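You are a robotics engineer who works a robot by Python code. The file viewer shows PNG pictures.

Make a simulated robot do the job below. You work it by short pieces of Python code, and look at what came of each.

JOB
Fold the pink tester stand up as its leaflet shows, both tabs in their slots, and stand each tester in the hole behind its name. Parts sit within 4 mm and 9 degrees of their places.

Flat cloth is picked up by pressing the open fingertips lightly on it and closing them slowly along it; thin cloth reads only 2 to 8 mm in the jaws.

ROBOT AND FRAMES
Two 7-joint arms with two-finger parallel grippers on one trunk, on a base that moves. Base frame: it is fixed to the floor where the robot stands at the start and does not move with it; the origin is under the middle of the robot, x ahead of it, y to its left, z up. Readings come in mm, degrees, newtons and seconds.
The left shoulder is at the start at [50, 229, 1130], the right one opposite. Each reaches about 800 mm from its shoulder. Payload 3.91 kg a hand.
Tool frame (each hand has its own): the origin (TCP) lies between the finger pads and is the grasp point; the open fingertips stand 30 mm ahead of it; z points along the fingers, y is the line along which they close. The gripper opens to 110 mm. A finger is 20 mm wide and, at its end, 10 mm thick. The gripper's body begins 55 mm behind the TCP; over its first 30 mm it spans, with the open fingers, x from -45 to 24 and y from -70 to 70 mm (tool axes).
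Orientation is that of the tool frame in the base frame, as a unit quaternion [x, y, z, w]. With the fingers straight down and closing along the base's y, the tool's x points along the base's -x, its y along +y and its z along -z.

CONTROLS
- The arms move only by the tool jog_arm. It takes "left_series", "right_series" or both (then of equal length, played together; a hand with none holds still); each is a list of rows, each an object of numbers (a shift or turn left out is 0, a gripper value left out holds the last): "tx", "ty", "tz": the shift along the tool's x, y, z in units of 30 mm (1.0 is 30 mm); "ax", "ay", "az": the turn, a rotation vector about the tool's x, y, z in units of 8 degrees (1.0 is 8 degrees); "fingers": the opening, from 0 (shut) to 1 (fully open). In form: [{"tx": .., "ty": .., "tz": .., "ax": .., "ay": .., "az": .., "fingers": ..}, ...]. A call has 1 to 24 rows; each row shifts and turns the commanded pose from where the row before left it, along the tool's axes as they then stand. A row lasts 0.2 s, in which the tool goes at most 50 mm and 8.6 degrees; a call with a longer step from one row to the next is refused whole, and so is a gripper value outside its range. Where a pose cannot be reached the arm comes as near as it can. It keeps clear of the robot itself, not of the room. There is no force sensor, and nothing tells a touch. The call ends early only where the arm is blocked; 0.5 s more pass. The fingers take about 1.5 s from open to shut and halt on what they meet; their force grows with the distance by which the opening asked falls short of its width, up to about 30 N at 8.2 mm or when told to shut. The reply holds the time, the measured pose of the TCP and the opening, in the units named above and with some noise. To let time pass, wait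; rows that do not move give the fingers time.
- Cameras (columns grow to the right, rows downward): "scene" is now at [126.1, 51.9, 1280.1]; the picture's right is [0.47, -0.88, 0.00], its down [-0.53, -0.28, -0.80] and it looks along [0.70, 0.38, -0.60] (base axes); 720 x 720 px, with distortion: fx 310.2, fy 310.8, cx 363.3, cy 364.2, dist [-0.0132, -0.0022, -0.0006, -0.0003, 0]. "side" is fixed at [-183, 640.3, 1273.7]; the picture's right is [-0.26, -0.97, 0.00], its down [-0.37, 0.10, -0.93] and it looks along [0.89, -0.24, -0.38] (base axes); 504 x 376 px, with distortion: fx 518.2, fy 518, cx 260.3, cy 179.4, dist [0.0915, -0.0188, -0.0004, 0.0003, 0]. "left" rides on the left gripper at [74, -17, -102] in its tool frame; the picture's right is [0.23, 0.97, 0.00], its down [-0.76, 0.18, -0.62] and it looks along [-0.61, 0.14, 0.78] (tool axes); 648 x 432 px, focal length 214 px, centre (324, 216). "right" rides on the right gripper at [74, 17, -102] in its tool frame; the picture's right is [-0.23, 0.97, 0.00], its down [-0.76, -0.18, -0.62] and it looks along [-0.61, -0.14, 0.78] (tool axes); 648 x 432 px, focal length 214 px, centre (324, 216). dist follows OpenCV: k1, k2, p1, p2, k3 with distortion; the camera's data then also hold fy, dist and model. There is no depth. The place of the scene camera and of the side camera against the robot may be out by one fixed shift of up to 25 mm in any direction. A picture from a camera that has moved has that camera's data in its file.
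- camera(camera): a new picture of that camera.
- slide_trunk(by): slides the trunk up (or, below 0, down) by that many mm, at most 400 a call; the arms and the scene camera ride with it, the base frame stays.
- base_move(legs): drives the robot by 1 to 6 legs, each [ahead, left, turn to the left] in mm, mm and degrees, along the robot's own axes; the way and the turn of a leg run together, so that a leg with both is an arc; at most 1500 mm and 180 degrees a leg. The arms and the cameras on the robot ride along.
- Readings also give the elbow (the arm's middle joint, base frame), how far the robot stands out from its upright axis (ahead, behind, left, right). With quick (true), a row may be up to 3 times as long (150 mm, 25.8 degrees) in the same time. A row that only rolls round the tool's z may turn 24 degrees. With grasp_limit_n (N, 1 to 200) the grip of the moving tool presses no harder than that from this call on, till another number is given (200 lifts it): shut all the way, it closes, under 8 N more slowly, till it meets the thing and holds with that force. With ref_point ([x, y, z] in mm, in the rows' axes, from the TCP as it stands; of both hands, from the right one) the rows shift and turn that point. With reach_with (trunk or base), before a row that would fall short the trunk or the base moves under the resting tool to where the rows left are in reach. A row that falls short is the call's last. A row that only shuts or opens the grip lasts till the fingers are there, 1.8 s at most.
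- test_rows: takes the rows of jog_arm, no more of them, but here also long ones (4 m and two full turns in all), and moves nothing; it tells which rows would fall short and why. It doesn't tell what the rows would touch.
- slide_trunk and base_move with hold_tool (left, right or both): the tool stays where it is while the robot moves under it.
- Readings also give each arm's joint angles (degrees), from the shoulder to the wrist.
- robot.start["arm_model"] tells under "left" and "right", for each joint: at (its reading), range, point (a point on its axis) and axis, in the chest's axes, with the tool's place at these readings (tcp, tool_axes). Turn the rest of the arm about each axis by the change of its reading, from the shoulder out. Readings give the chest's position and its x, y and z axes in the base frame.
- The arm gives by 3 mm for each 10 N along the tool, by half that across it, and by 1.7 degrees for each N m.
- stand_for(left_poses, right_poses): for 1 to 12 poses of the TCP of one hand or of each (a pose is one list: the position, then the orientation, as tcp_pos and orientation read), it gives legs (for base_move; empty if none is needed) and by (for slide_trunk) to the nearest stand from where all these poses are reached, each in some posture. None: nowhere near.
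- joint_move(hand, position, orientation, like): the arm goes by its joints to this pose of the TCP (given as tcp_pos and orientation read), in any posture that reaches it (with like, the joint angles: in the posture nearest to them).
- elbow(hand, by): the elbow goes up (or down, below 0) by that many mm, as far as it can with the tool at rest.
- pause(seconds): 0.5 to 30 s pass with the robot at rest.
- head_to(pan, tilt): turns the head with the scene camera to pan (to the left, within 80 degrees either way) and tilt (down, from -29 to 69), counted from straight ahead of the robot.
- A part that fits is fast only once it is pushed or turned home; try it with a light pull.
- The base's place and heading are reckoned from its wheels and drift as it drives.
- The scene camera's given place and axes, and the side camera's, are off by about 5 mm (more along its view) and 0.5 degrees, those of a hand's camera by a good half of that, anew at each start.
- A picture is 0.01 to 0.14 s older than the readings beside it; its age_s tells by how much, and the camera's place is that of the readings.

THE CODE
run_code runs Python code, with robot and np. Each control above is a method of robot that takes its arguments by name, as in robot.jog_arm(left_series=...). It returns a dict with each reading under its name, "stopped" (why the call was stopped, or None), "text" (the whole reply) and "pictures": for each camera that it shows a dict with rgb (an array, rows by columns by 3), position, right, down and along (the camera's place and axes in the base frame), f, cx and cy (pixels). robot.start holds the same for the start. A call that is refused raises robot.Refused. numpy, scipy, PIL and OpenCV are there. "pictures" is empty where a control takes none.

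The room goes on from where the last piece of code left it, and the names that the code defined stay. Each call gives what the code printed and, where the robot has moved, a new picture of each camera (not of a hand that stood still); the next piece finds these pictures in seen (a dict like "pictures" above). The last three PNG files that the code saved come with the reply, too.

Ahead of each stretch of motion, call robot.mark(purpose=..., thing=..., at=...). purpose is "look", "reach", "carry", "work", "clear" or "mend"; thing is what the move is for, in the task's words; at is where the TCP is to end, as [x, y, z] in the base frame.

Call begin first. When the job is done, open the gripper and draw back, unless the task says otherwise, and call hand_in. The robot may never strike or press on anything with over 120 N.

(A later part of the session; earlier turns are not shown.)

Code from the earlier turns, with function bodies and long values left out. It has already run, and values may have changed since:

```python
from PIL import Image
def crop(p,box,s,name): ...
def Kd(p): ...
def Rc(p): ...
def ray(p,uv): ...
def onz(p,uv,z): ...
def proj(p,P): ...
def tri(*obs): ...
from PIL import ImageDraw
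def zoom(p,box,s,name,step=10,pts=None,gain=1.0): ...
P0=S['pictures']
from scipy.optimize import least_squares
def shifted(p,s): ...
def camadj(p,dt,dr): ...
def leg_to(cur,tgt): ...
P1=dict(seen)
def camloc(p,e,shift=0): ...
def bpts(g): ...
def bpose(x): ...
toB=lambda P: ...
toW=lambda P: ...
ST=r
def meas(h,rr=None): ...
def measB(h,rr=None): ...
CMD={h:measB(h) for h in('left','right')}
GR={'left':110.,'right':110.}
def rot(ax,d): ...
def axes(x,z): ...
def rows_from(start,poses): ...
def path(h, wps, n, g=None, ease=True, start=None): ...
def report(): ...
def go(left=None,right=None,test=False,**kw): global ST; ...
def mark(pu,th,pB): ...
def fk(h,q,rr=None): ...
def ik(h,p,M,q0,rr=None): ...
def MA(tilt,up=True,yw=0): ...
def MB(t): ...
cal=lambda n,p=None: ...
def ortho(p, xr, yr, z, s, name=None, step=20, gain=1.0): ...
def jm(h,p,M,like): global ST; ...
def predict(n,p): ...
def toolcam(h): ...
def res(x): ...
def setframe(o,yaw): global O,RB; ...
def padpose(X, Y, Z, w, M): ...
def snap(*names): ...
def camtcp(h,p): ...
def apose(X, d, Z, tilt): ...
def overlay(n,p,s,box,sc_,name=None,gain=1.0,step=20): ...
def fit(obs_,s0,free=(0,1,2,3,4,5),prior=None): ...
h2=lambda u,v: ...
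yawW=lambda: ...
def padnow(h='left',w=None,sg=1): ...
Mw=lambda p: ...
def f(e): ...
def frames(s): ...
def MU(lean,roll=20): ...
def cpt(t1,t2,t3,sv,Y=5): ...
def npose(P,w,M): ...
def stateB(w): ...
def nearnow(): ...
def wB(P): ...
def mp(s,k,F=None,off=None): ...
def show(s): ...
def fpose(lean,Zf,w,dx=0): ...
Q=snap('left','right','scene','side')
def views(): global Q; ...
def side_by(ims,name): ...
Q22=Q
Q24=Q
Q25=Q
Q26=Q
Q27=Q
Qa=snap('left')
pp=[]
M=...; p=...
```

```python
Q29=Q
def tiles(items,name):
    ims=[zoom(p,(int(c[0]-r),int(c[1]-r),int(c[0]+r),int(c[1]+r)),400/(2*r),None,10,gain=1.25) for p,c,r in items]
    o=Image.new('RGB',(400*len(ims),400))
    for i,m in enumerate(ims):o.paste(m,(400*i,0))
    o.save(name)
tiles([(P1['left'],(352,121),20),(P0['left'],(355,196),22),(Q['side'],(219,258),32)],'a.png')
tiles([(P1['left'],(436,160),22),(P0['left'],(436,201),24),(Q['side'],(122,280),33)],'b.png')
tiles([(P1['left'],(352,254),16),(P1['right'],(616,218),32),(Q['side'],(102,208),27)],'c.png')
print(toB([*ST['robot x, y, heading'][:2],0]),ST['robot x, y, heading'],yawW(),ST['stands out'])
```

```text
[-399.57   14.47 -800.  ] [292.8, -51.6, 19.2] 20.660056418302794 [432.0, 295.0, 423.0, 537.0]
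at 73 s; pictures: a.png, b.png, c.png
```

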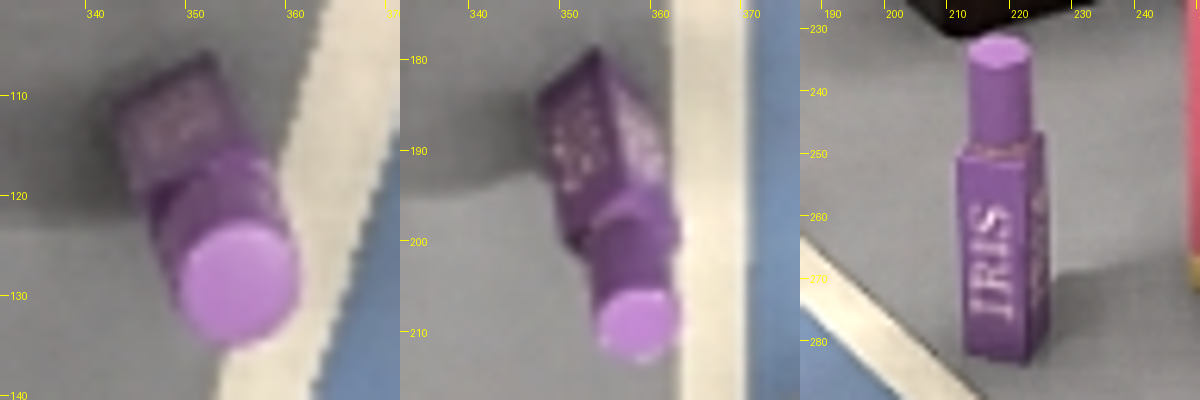

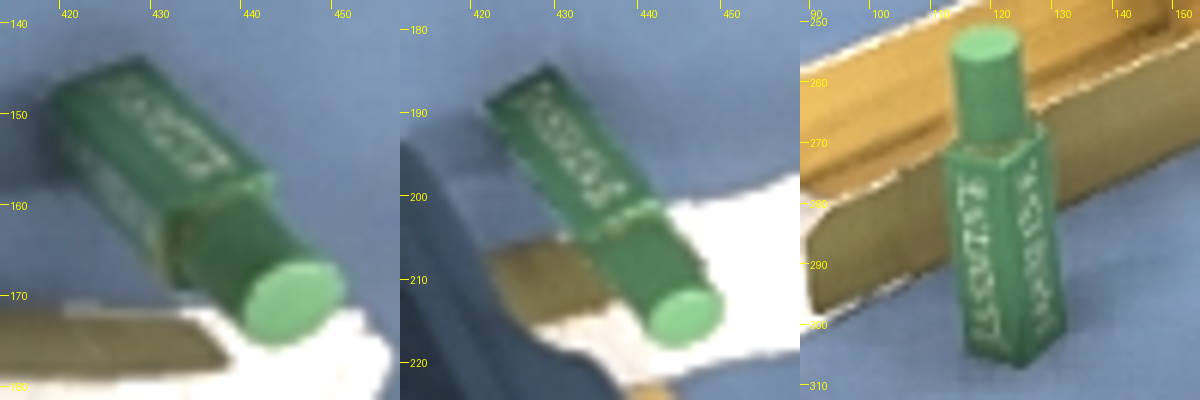

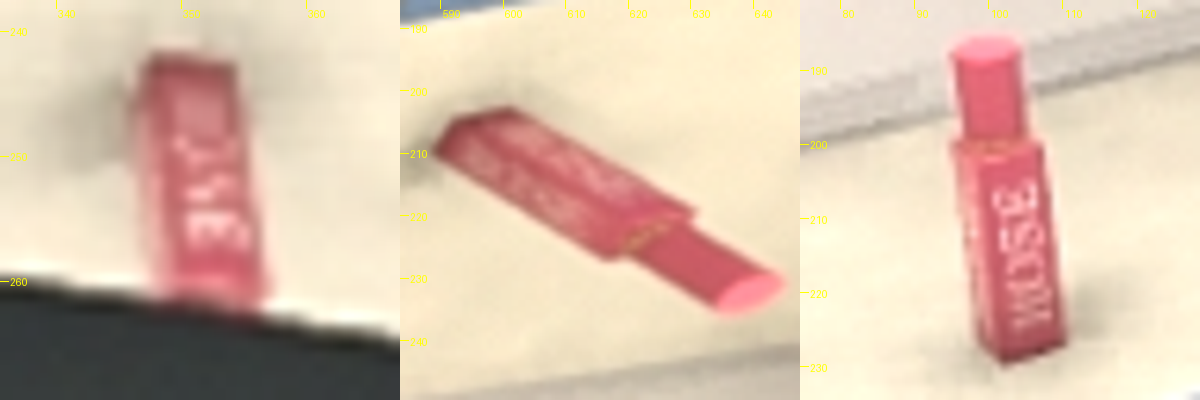

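```python
ZTB=-0.5
def tpts(t,dim):
    a,hb,H=dim[:3];M=rot('z',t[2]);c=np.array([t[0],t[1],ZTB])
    sq=np.array([[1,1],[1,-1],[-1,-1],[-1,1]])*a/2
    return {'b':np.array([c+M@[*q,0] for q in sq]),'s':np.array([c+M@[*q,hb] for q in sq]),'c':np.array([c+[0,0,H]])}
TO={'iris':[('left',P1['left'],dict(b=[(342.3,110.5),(352.5,105.8)],c=[(355.5,129)])),('side',Q['side'],dict(b=[(212.5,282),(223.3,283.7),(226.3,278.5)],s=[(211.5,250),(222,252),(225.5,246.8)],c=[(218.5,233.5)])),('left',P0['left'],dict(b=[(347.5,184),(354.3,178.6)],c=[(358.5,209)]))],
'jasmine':[('left',P1['left'],dict(b=[(419,148.5),(428.7,143.7)],s=[(443.7,157),(432,162.3),(432,169)],c=[(445.8,170.7)])),('side',Q['side'],dict(b=[(116,304.5),(125,307.3),(132.3,300.3)],s=[(112.3,271),(122,273.5),(129,267.3)],c=[(119.2,253.6)])),('left',P0['left'],dict(b=[(421.5,189),(429.4,184.3)],s=[(433.5,205.5),(442.3,200.7)],c=[(445.7,214.5)]))],
'rose':[('left',P1['left'],dict(b=[(346.8,241.5),(354.3,242.6)])),('right',P1['right'],dict(b=[(589,209.5),(592,204.7),(601.5,202.3)],s=[(616,227),(620.5,222),(630.7,219)],c=[(639.5,232)])),('side',Q['side'],dict(b=[(98.3,226.5),(102,229.5),(110.7,227.2)],s=[(95,199.7),(98.7,201.8),(107.3,199.7)],c=[(99.8,187)]))]}
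def tfit(obs_,t0,dim0,fixdim=False,sp=None):
    def f(x):
        t=x[:3];dim=x[3:6];pe=x[6:].reshape(-1,3);r=[];T=tpts(t,dim)
        for i,((n,p,d),e) in enumerate(zip(obs_,pe)):
            q=cal(n,p);q=shifted(q,e)
            for k,uvs in d.items():
                pr=proj(q,toW(T[k]))
                for uv in uvs:
                    j=np.argmin(np.linalg.norm(pr-uv,axis=1));r+=list((pr[j]-uv)/0.5)
            r+=list(e/(sp[i] if sp else (1 if i==0 else 4)))
        r+=list((dim-dim0)/(0.05 if fixdim else 3))
        return np.array(r)
    best=None
    for yw in (t0[2],t0[2]+20,t0[2]+45,t0[2]-20):
        so=least_squares(f,np.r_[t0[0],t0[1],yw,dim0,np.zeros(3*len(obs_))],loss='soft_l1')
        if best is None or so.cost<best.cost:best=so
    x=best.x;x[2]=(x[2]+45)%90-45;print('tester',x[:6].round(1),'cost',round(best.cost,1),x[6:].round(1));return x[:6]
TP={}
for k,w in dict(iris=(511.9,506.5),jasmine=(489.1,653),rose=(752.9,683.8)).items():
    c=toB([*w,800]);TP[k]=tfit(TO[k],[c[0]-2,c[1]-3,0],np.array([17.5,56,82.]))
ortho(cal('left',P1['left']),(-130,330),(150,820),0,1.7,'a.png',40)
```

```text
tester [ -0.9 459.2  36.8  16.7  57.1  82.9] cost 2.5 [-0.1  0.2  0.   0.9 -1.5  0.6  0.4 -1.6  0.6]
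tester [ 30.1 604.5  32.8  16.4  56.8  82.1] cost 9.0 [-0.1  0.1  0.1  0.7 -0.8  0.4  0.3 -1.5 -0.6]
tester [284.2 540.8   4.7  16.4  55.9  82. ] cost 6.3 [-0.2  0.2 -0.1  2.4 -2.7  0.2  2.  -1.1  1.7]
at 73 s; pictures: a.png
```

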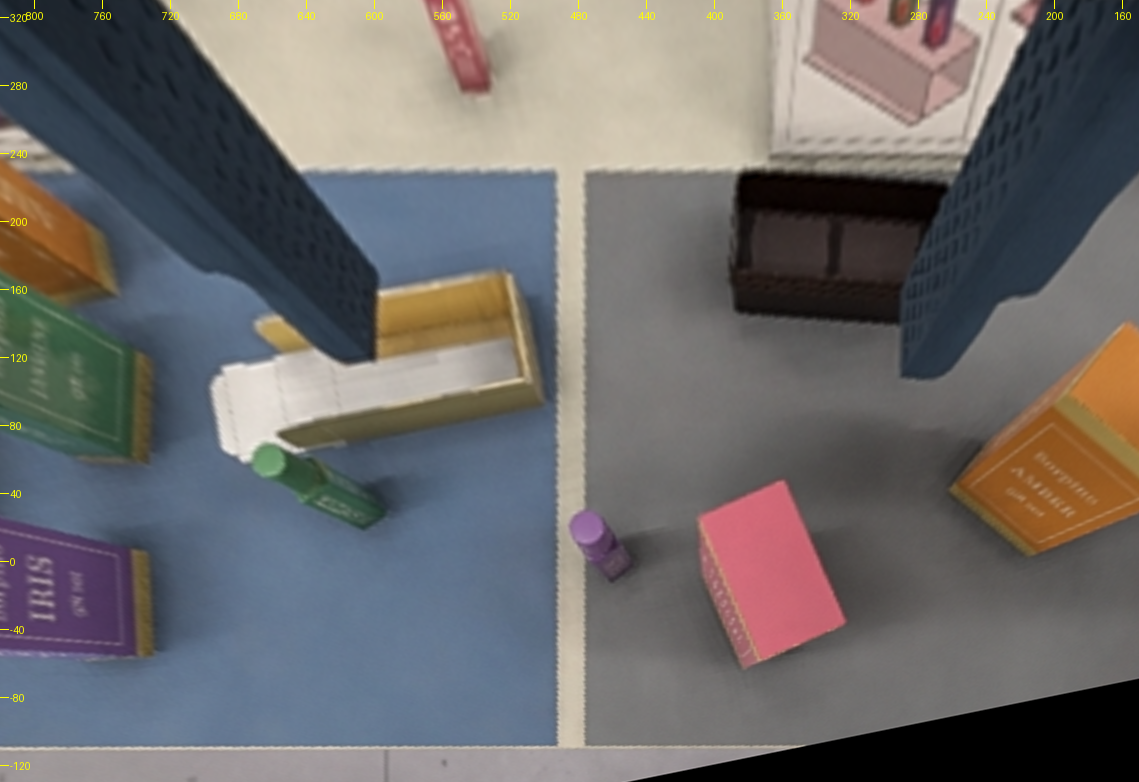

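```python
DIM=np.array([16.5,56.8,82.4])
def MT(az,tilt):  # hand leans toward azimuth az (camera on that side, below)
    a=np.radians(az);t=np.radians(tilt);h=np.array([np.cos(a),np.sin(a),0])
    return axes(h*np.cos(t)-np.array([0,0,np.sin(t)]),-h*np.sin(t)-np.array([0,0,np.cos(t)]))
def gpose(xy,az,tilt,zlow,off=0):  # TCP for gripping a tester; lowest finger corner at zlow
    M=MT(az,tilt);a=np.radians(az);h=np.array([np.cos(a),np.sin(a),0])
    T=np.array([xy[0],xy[1],zlow+10*np.sin(np.radians(tilt))])-off*h
    return T-30*M[:,2],M
pg,Mg=gpose(TP['rose'][:2],180+TP['rose'][2],45,45,4);print(pg)
pre=pg-62*Mg[:,2]+[0,0,6]
p0,M0=CMD['left']
wp=[(p0+[0,12,62],M0),(np.array([-15,90,200.]),MT(110,20)),(np.array([70,330,205.]),MT(160,32)),(np.array([170,500,165.]),MT(182,43)),(pre,Mg)]
pp=path('left',wp,23,50)
pp=[(p,M,(80 if i<4 else max(50,80-4*(i-3)))) for i,(p,M,g) in enumerate(pp)]
q=np.array(ST['left_joint angles'])
for p,N,_ in pp[::2]+[(pg,Mg,0)]:
    q,e=ik('left',p,N,q);print(p.round(0),q.round(0),round(e,1),fk('left',q)[2][3].round(0),'cam',(p+N@[74,-17,-102]).round(0))
t=go(left=pp+[(pg,Mg,None)],test=True)
pl,Ml=gpose([-31.5,48.5],180.6,45,46.8,4)
t=go(left=pp[:6]+[(np.array([-45,60,170.]),MT(150,35),None),(pl+[0,0,50],Ml,None),(pl,Ml,None)],test=True)
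```

```text
[267.   539.41  73.28]
[-31.   8.  72.] [ 74.  30. -88. 115.  76. -71.  -5.] 0.0 [-74. 370. 253.] cam [-48. 112. 143.]
[-31.  20. 119.] [ 78.  33. -84. 118.  82. -75.  -3.] 0.0 [-74. 382. 276.] cam [-50. 124. 189.]
[-24.  55. 177.] [ 84.  39. -78. 122.  88. -79.   6.] 0.0 [-87. 411. 307.] cam [-62. 153. 247.]
[-11. 106. 201.] [ 86.  48. -75. 125.  90. -81.  12.] 0.0 [-118.  451.  319.] cam [-69. 195. 270.]
[  7. 165. 203.] [ 85.  60. -74. 127.  87. -78.  16.] 0.0 [-166.  493.  320.] cam [-73. 241. 266.]
[ 30. 232. 204.] [ 84.  71. -74. 126.  85. -74.  18.] 0.0 [-217.  522.  321.] cam [-68. 290. 261.]
[ 57. 301. 205.] [ 82.  78. -74. 122.  83. -69.  20.] 0.0 [-255.  536.  324.] cam [-54. 336. 255.]
[ 87. 368. 203.] [ 81.  83. -74. 114.  80. -64.  20.] 0.0 [-277.  542.  325.] cam [-32. 382. 245.]
[122. 434. 190.] [ 78.  83. -76. 104.  78. -56.  18.] 0.0 [-280.  542.  323.] cam [ -1. 433. 224.]
[158. 487. 172.] [ 76.  80. -77.  93.  76. -49.  18.] 0.0 [-265.  539.  317.] cam [ 34. 470. 198.]
[192. 518. 150.] [ 74.  75. -78.  81.  76. -44.  16.] 0.0 [-239.  530.  306.] cam [ 69. 494. 172.]
[223. 536. 123.] [ 72.  68. -78.  69.  78. -39.  11.] 0.0 [-209.  516.  293.] cam [101. 509. 143.]
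[267. 539.  73.] [ 69.  56. -76.  49.  85. -35.  -2.] 0.0 [-158.  478.  264.] cam [144. 512.  93.]
every row is in reach
every row is in reach
at 73 s; pictures: scene, side
```

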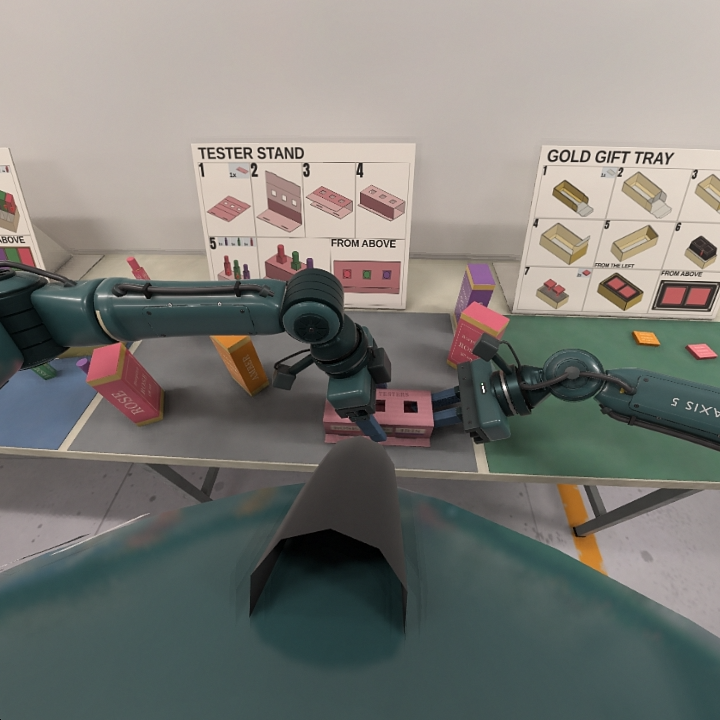

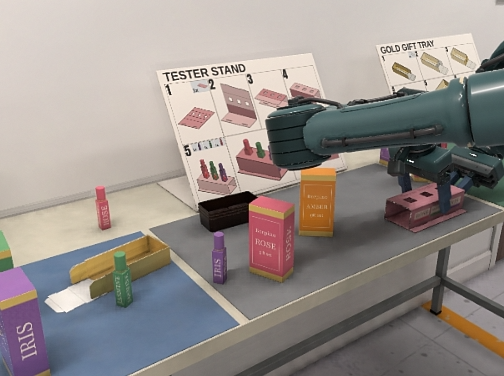

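```python
mark('reach','rose tester',pg)
go(left=pp,grasp_limit_n=15)
Q=snap('left','right','scene','side')
def tover(n,p,t,box,s_,name,dim=None,M=None,c=None):
    im=zoom(p,box,s_,None,10,gain=1.2);d=ImageDraw.Draw(im);T=tpts(t,DIM if dim is None else dim);q=cal(n,p)
    b=(proj(q,toW(T['b']))-box[:2]+.5)*s_;s2=(proj(q,toW(T['s']))-box[:2]+.5)*s_
    for i in range(4):
        for A,B in((b[i],b[(i+1)%4]),(s2[i],s2[(i+1)%4]),(b[i],s2[i])):d.line([*A,*B],fill=(0,255,255))
    c=(proj(q,toW(T['c']))[0]-box[:2]+.5)*s_;d.ellipse([c[0]-2,c[1]-2,c[0]+2,c[1]+2],fill=(0,255,255))
    if name:im.save(name)
    return im
def around(n,p,P,r):
    u,v=proj(cal(n,p),toW(P))[0];return (int(u-r),int(v-r),int(u+r),int(v+r))
tover('left',Q['left'],TP['rose'],around('left',Q['left'],[*TP['rose'][:2],42],62),8,'a.png')
zoom(Q['scene'],(312,378,452,460),8,'b.png',gain=1.2)
```

```text
left tcp [223.5 536.3 123.4] tip [244.6 538.  102.1] err [0.2 0.5 0.3] [-0.   0.2 -0.1] w 50.3 q [71.6, 67.9, -76.9, 68.6, 78.0, -39.4, 10.0] elb [-210.  515.  291.]
right tcp [-27.9 -80.7  26.9] tip [-26.8 -56.    9.9] err [-1.3  0.1  4. ] [ 0.5 -0.4  0. ] w 18.2 q [54.0, 55.5, -84.0, 111.0, -69.0, 34.1, -62.5] elb [-207. -466.  220.]
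at 78 s; pictures: scene, left, side, a.png, b.png
```

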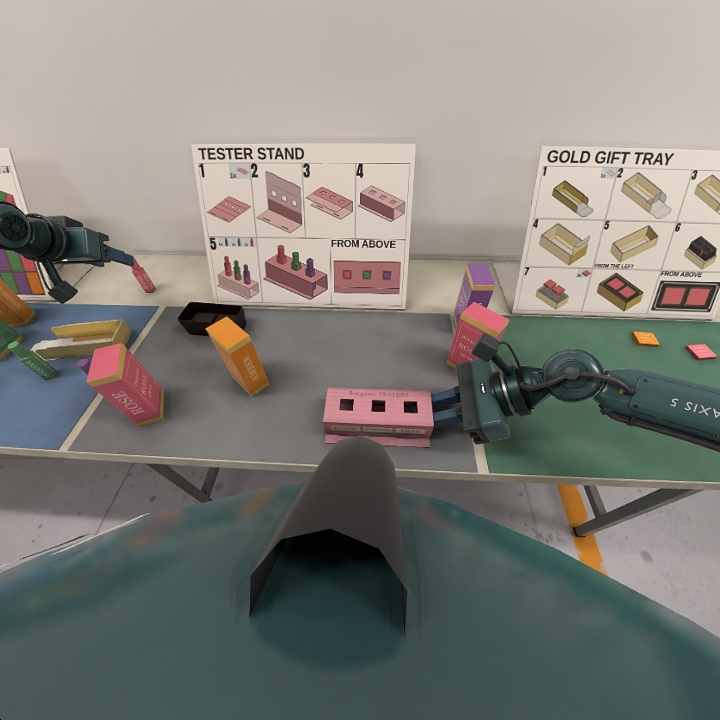

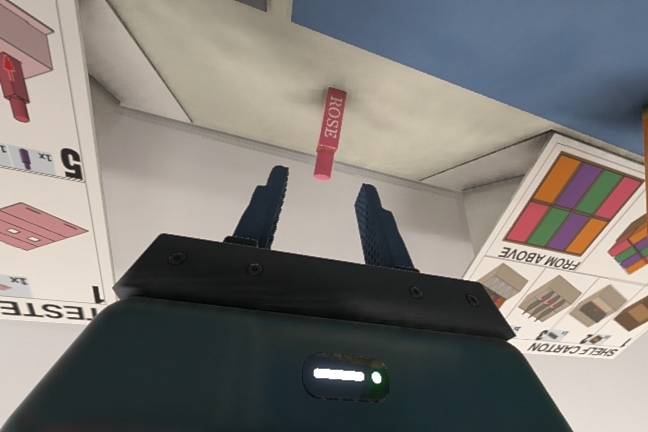

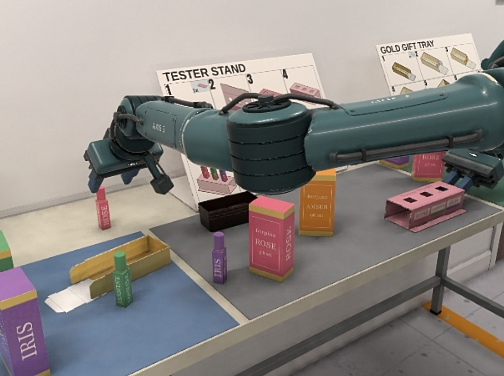

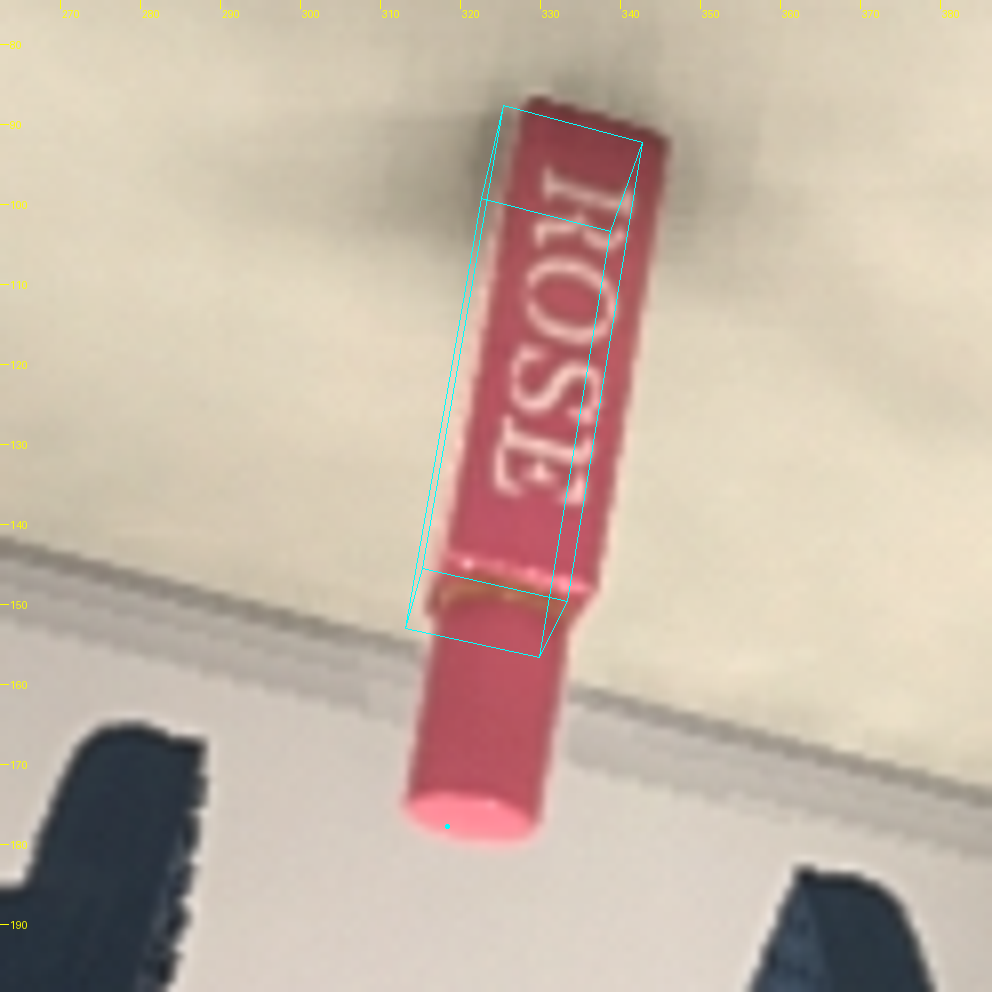

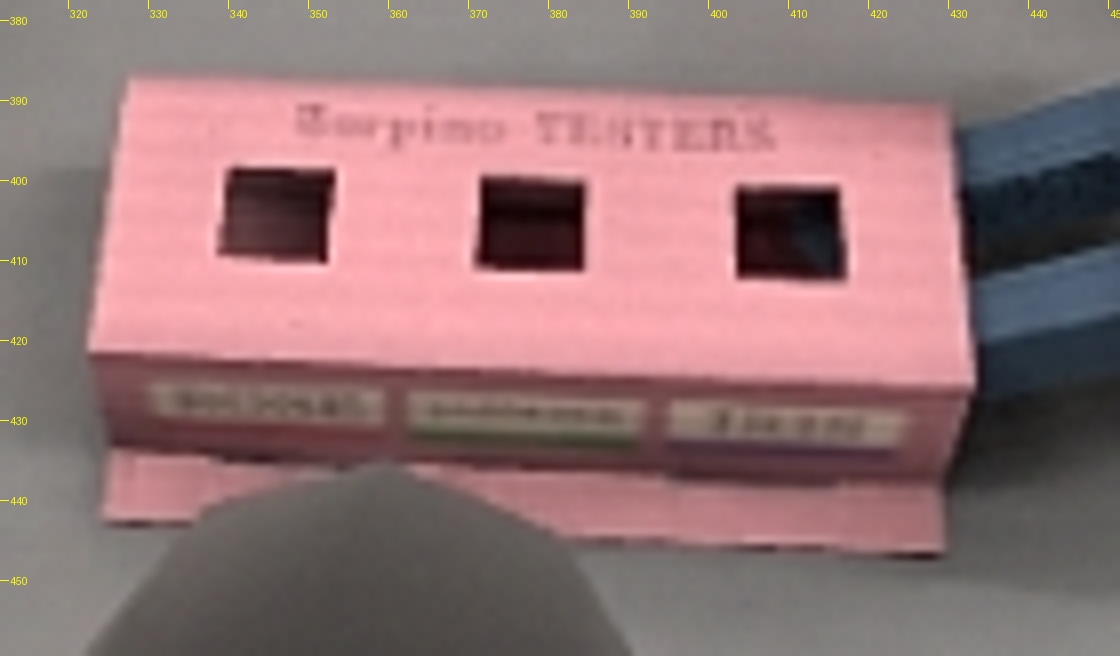

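```python
Q30=Q
ob=[('left',Q['left'],dict(b=[(328.3,86.2),(346.3,91.5)],s=[(318,143.8),(337,148),(315.5,151)],c=[(321.4,176.6)]))]+TO['rose']
t=tfit(ob,TP['rose'],DIM,sp=[0.8,3,4,4]);TP['rose']=t
pg,Mg=gpose(t[:2],180+t[2],45,45.2,4);print(pg)
mark('reach','rose tester',pg)
pp=path('left',[(pg-30*Mg[:,2]+[0,0,1],Mg),(pg,Mg)],7,34)
go(left=pp)
Q=snap('left','side')
tover('left',Q['left'],t,around('left',Q['left'],[*t[:2],42],85),6,'a.png',dim=t[3:])
```

```text
tester [281.9 542.7   3.5  16.8  55.7  81.7] cost 7.7 [ 0.1 -0.1  0.2 -2.8  1.8 -0.7 -0.4 -1.4 -0.   1.2  0.1  0.6]
[264.69 541.68  73.48]
left tcp [264.5 541.6  74. ] tip [285.7 542.9  52.8] err [-0.2 -0.1  0.5] [-0.1  0.   0.2] w 35.1 q [67.9, 55.5, -74.1, 47.9, 87.0, -35.1, -6.2] elb [-160.  477.  263.]
right tcp [-27.9 -80.7  26.9] tip [-26.8 -56.    9.9] err [-1.3  0.1  4. ] [ 0.5 -0.4  0. ] w 18.3 q [54.0, 55.5, -84.0, 111.0, -69.0, 34.1, -62.5] elb [-207. -466.  220.]
at 80 s; pictures: scene, left, side, a.png
```

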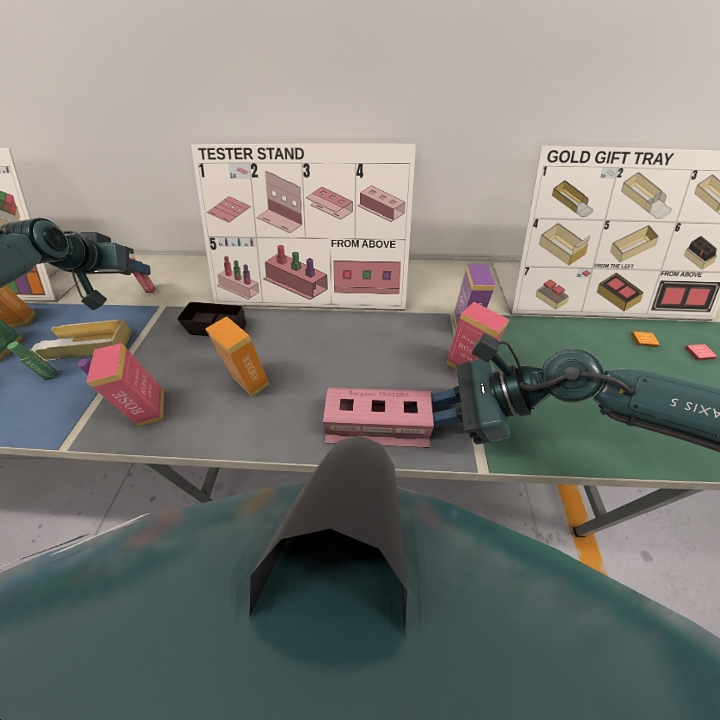

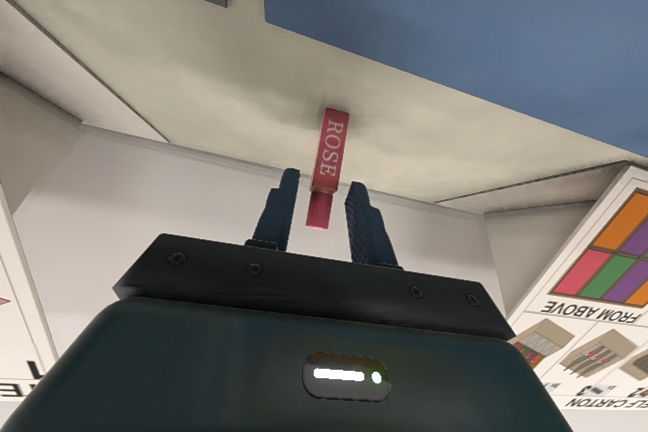

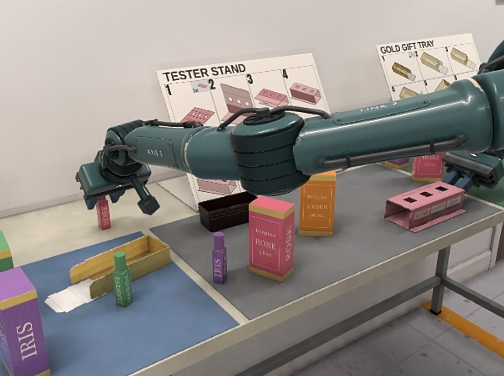

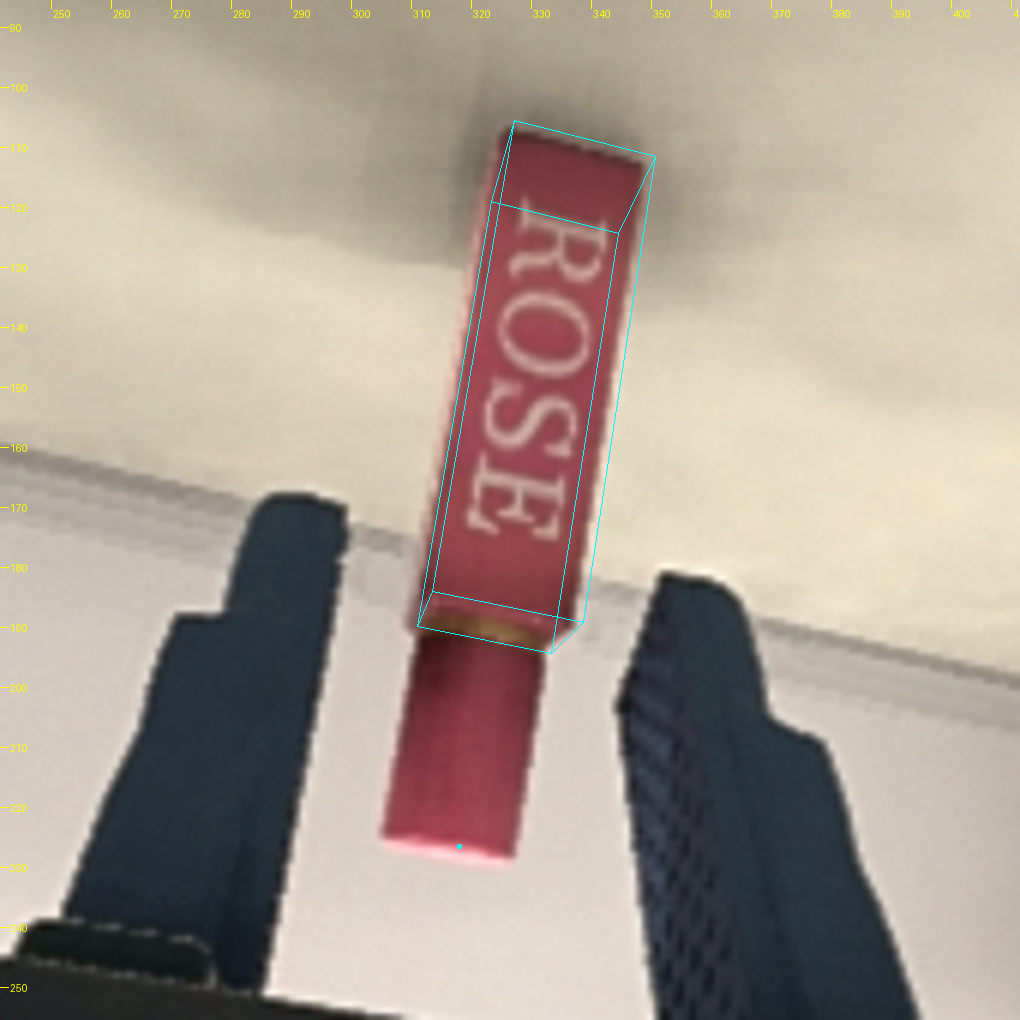

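```python
import inspect
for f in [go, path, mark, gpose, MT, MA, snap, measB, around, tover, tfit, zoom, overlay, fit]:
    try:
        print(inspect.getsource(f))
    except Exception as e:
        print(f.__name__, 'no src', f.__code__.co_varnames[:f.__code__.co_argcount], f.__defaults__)
print(CMD, GR, TP, DIM)
P=snap('left','right','scene','side')
print(type(P), P.keys() if isinstance(P,dict) else len(P))
```

```text
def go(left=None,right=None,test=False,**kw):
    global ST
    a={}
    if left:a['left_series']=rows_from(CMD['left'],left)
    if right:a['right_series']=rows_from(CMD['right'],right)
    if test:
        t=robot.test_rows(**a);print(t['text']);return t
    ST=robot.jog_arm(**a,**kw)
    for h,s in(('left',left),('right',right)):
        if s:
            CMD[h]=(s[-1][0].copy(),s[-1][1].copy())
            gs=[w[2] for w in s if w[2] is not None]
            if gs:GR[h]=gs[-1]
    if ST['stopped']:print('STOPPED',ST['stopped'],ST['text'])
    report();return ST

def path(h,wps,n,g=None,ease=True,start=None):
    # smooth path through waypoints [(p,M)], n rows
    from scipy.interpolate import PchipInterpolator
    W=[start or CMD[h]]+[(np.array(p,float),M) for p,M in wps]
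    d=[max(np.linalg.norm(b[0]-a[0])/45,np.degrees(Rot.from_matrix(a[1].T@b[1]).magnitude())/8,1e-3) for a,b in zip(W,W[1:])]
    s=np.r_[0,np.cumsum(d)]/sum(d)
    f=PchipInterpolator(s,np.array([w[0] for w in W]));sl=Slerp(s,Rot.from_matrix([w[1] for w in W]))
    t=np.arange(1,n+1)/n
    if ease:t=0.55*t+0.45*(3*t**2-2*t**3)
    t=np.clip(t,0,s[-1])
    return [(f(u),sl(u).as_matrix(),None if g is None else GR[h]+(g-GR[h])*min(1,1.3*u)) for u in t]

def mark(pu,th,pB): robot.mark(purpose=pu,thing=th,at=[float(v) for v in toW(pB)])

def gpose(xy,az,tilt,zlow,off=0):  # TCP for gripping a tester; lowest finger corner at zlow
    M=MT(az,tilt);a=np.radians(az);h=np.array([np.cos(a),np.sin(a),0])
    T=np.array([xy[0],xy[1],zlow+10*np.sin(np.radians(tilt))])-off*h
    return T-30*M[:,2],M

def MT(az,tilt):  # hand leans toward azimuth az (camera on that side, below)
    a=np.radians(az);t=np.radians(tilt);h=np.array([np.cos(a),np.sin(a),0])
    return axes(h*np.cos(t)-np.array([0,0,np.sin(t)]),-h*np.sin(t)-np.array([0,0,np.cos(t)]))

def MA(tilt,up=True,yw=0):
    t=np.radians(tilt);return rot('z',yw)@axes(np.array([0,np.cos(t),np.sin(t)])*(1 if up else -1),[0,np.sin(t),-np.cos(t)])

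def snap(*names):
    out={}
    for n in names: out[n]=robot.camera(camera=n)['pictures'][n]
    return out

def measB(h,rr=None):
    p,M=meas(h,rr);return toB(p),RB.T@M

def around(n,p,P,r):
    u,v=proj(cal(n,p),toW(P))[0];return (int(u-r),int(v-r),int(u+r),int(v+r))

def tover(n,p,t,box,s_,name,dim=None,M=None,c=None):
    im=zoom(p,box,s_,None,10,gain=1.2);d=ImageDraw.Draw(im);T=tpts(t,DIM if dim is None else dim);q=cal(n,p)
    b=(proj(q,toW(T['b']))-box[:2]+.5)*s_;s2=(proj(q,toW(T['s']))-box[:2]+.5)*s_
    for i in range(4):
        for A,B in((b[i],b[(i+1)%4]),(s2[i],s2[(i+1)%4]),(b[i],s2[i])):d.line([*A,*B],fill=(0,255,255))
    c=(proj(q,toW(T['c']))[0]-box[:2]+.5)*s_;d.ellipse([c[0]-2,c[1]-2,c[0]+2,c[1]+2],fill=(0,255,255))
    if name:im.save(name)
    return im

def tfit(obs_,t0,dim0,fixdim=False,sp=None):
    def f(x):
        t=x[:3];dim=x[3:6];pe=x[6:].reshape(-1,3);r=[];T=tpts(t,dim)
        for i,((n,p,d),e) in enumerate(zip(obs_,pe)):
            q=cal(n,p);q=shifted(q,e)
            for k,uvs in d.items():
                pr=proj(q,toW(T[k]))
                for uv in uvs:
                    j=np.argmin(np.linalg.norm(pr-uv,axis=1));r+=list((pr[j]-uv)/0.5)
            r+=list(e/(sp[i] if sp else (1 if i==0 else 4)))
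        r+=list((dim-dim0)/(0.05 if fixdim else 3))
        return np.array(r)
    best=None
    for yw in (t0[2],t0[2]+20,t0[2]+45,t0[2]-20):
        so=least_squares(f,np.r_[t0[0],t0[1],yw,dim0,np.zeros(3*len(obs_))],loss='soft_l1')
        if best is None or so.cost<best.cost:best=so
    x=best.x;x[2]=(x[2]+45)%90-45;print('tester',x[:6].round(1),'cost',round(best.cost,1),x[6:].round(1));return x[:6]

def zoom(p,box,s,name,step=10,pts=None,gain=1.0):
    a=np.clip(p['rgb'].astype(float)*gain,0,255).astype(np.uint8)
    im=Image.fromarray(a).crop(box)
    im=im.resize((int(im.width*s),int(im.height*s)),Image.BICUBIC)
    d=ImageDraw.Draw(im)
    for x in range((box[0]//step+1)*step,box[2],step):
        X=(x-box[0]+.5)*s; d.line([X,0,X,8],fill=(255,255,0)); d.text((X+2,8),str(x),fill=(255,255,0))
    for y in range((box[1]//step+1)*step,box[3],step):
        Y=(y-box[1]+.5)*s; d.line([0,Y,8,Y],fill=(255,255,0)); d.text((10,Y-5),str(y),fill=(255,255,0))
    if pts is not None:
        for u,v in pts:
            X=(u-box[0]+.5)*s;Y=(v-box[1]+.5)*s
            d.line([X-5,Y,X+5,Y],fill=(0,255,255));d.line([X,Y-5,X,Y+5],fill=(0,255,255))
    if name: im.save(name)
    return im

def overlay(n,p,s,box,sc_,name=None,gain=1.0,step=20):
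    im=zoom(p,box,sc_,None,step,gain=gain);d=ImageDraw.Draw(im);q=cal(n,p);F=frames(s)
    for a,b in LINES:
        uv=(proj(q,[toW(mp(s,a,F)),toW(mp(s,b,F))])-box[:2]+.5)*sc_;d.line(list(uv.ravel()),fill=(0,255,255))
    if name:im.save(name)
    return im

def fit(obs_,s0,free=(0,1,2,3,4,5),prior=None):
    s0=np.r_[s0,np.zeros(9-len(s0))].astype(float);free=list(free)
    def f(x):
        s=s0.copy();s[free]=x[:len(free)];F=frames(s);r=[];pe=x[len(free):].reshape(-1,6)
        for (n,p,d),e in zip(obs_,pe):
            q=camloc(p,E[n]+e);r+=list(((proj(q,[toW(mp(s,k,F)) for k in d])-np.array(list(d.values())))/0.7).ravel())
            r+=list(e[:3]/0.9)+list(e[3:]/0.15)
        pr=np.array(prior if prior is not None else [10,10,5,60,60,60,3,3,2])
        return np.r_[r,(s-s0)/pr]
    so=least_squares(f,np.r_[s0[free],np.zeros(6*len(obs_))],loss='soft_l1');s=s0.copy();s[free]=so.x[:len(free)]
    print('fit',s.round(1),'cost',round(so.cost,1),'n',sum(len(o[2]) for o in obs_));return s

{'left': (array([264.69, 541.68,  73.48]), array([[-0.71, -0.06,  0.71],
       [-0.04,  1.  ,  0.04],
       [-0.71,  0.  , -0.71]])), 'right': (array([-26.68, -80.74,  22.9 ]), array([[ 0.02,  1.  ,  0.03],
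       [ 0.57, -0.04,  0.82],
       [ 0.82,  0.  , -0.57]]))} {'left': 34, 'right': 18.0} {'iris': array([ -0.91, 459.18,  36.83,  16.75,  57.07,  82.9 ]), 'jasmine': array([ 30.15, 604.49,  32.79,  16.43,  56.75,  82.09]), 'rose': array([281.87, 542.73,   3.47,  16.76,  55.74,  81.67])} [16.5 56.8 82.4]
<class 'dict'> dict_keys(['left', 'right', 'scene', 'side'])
at 80 s; pictures: none, as the robot has not moved
```

```python
side_by
a=Image.fromarray(P['left']['rgb']).resize((1296,864),Image.BICUBIC);a.save('l.png')
Image.fromarray(P['scene']['rgb']).resize((1296,1296),Image.BICUBIC).save('s.png')
Image.fromarray(P['right']['rgb']).resize((1296,864),Image.BICUBIC).save('r.png')
print(measB('left'),measB('right'))
```

```text
(array([264.51, 541.56,  74.  ]), array([[-0.71, -0.06,  0.71],
       [-0.05,  1.  ,  0.04],
       [-0.71, -0.  , -0.71]])) (array([-27.94, -80.67,  26.9 ]), array([[ 0.02,  1.  ,  0.04],
       [ 0.57, -0.04,  0.82],
       [ 0.82,  0.01, -0.57]]))
at 80 s; pictures: l.png, s.png, r.png
```

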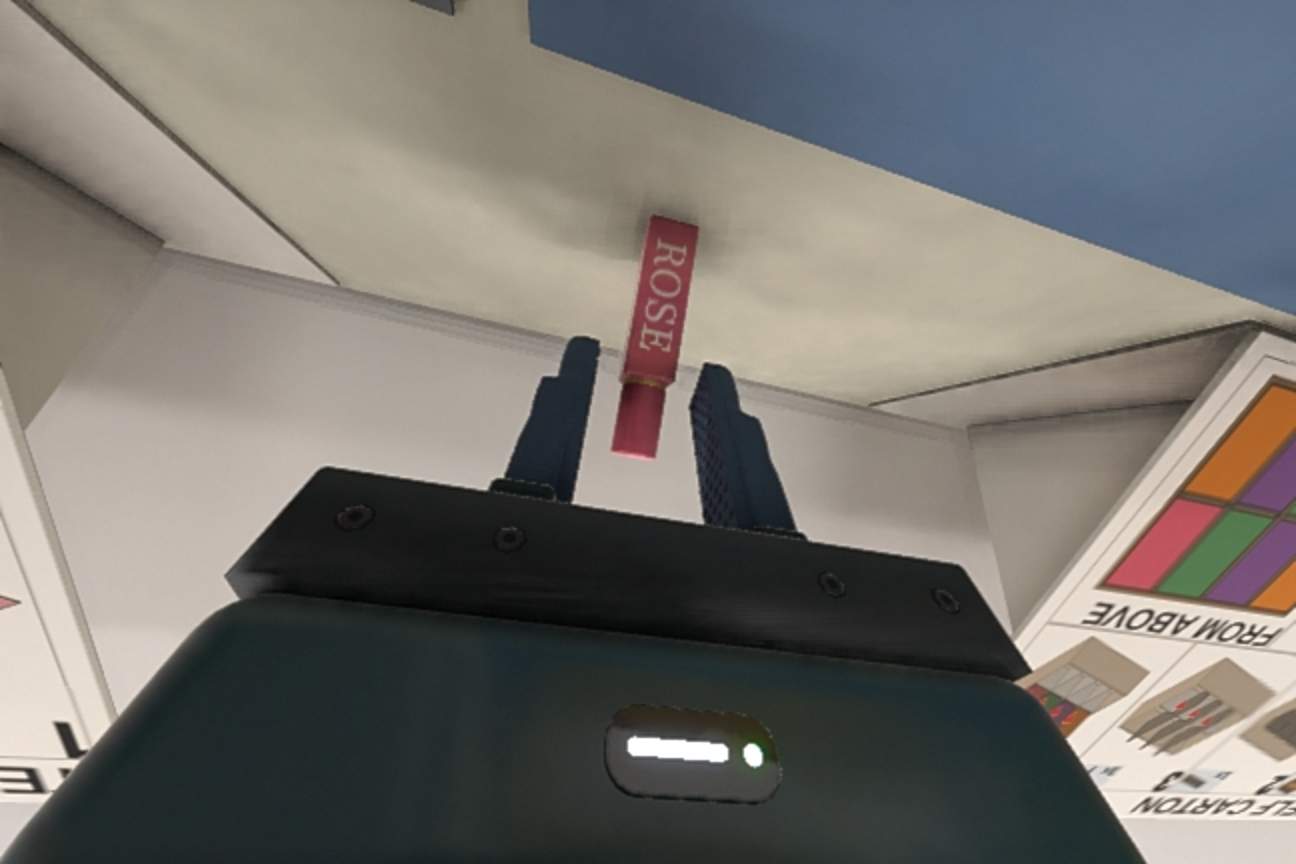

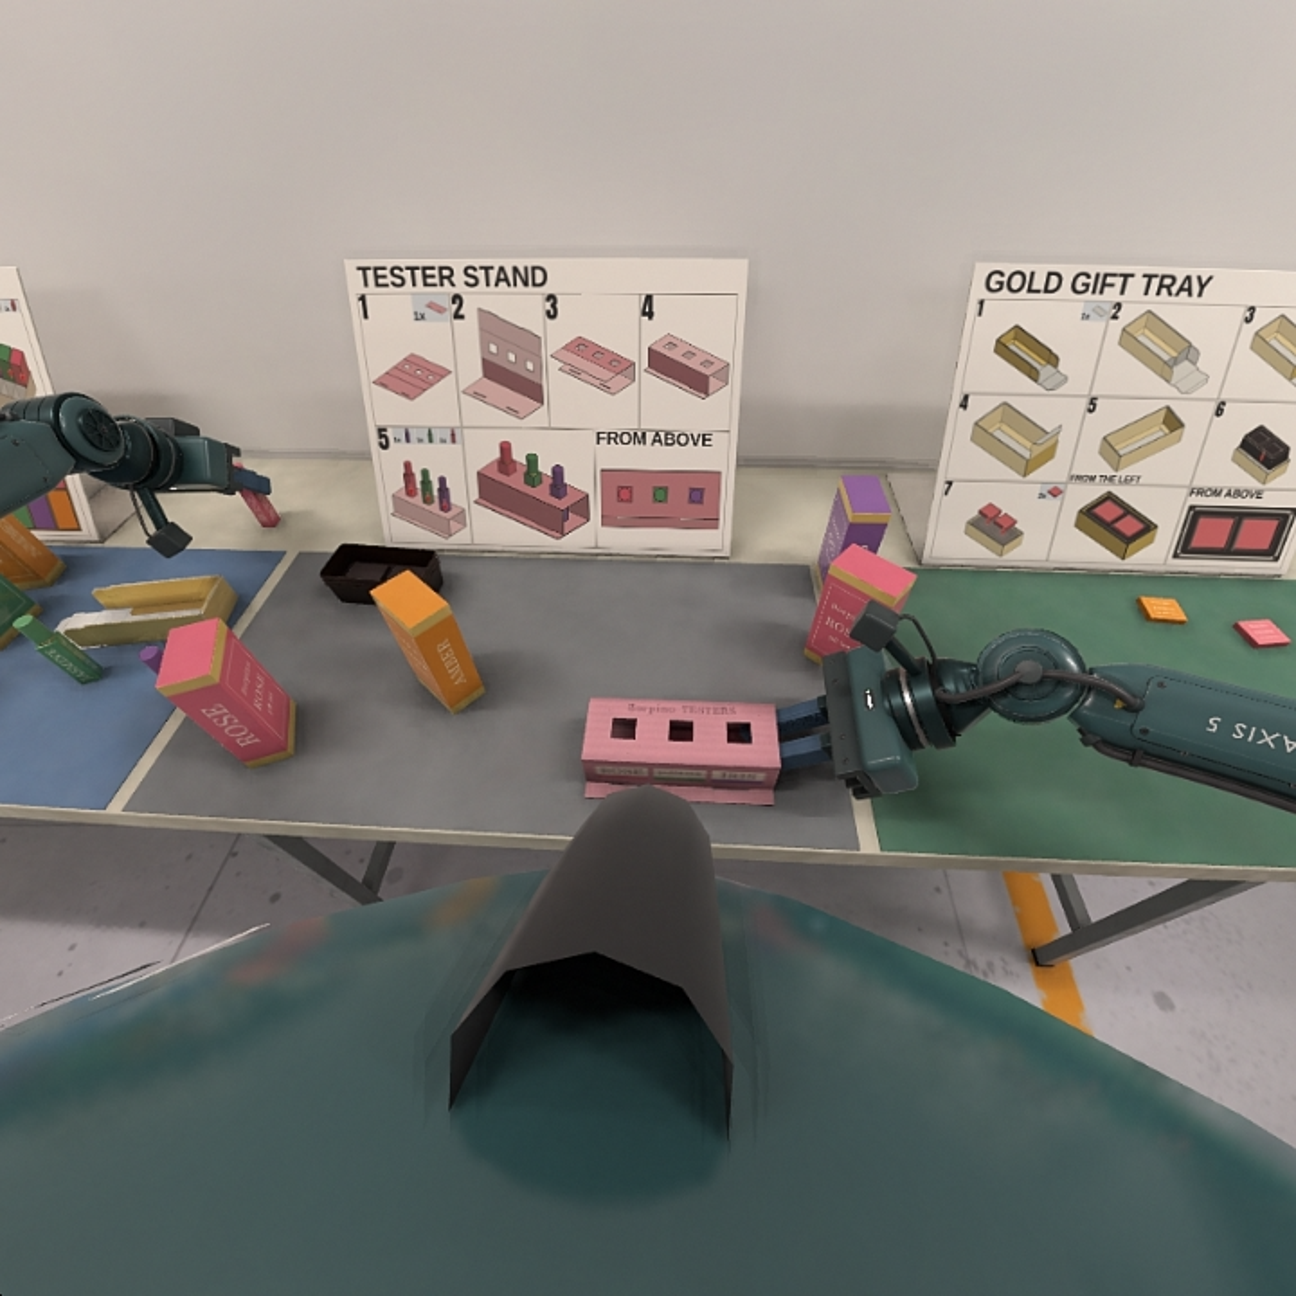

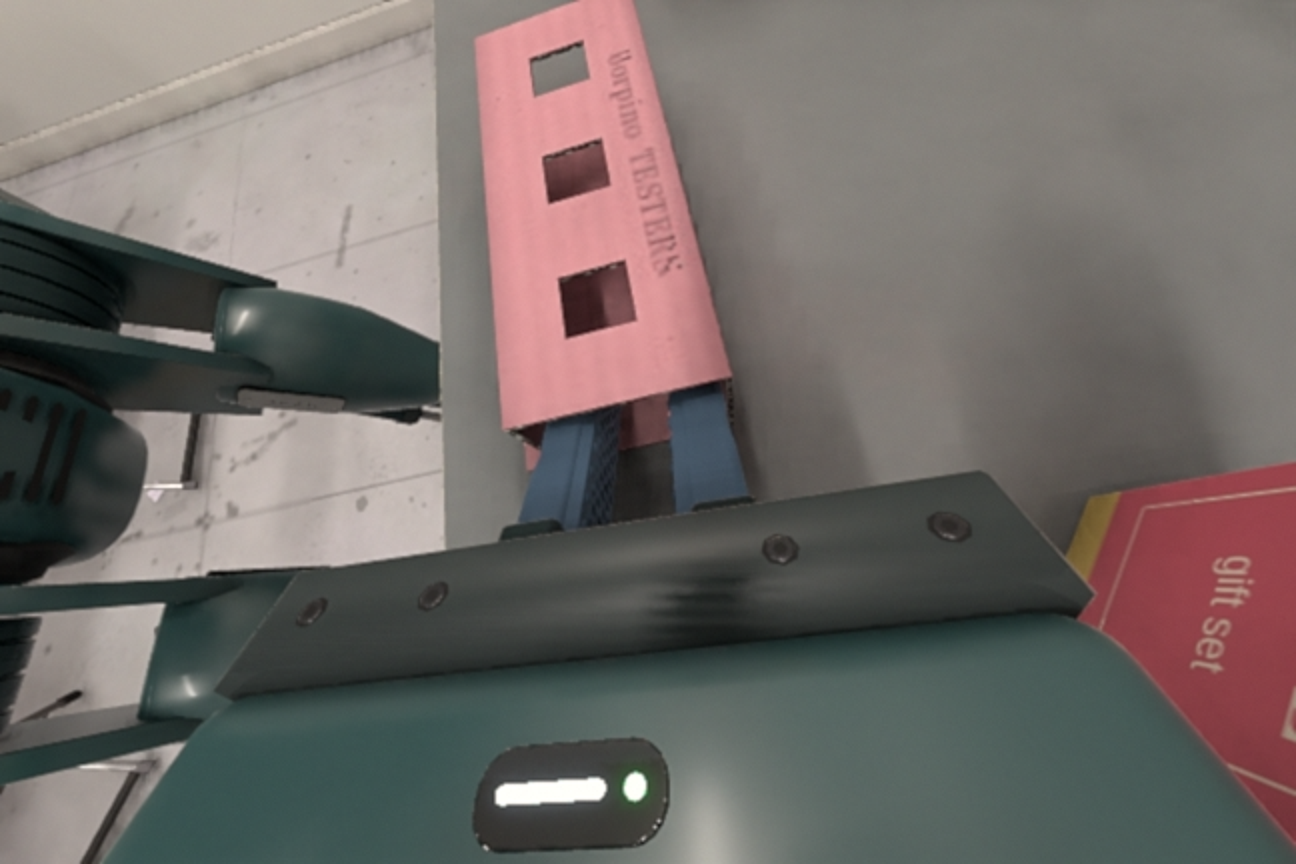

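```python
mark('reach','rose tester',CMD['left'][0])
p,M=CMD['left']
go(left=[(p,M,0)],grasp_limit_n=15)
P=snap('left')
zoom(P['left'],(260,90,400,250),6,'l.png',gain=1.3)
```

```text
left tcp [264.1 542.   74.8] tip [285.4 543.2  53.6] err [-0.5  0.3  1.3] [-0.1 -0.1 -0.1] w 17.1 q [67.8, 55.7, -74.0, 48.2, 87.0, -35.0, -6.1] elb [-162.  477.  264.]
right tcp [-27.9 -80.7  26.9] tip [-26.8 -56.    9.9] err [-1.3  0.1  4. ] [ 0.5 -0.4  0. ] w 18.3 q [54.0, 55.5, -84.0, 111.0, -69.0, 34.1, -62.5] elb [-207. -466.  220.]
at 81 s; pictures: scene, left, side, l.png
```

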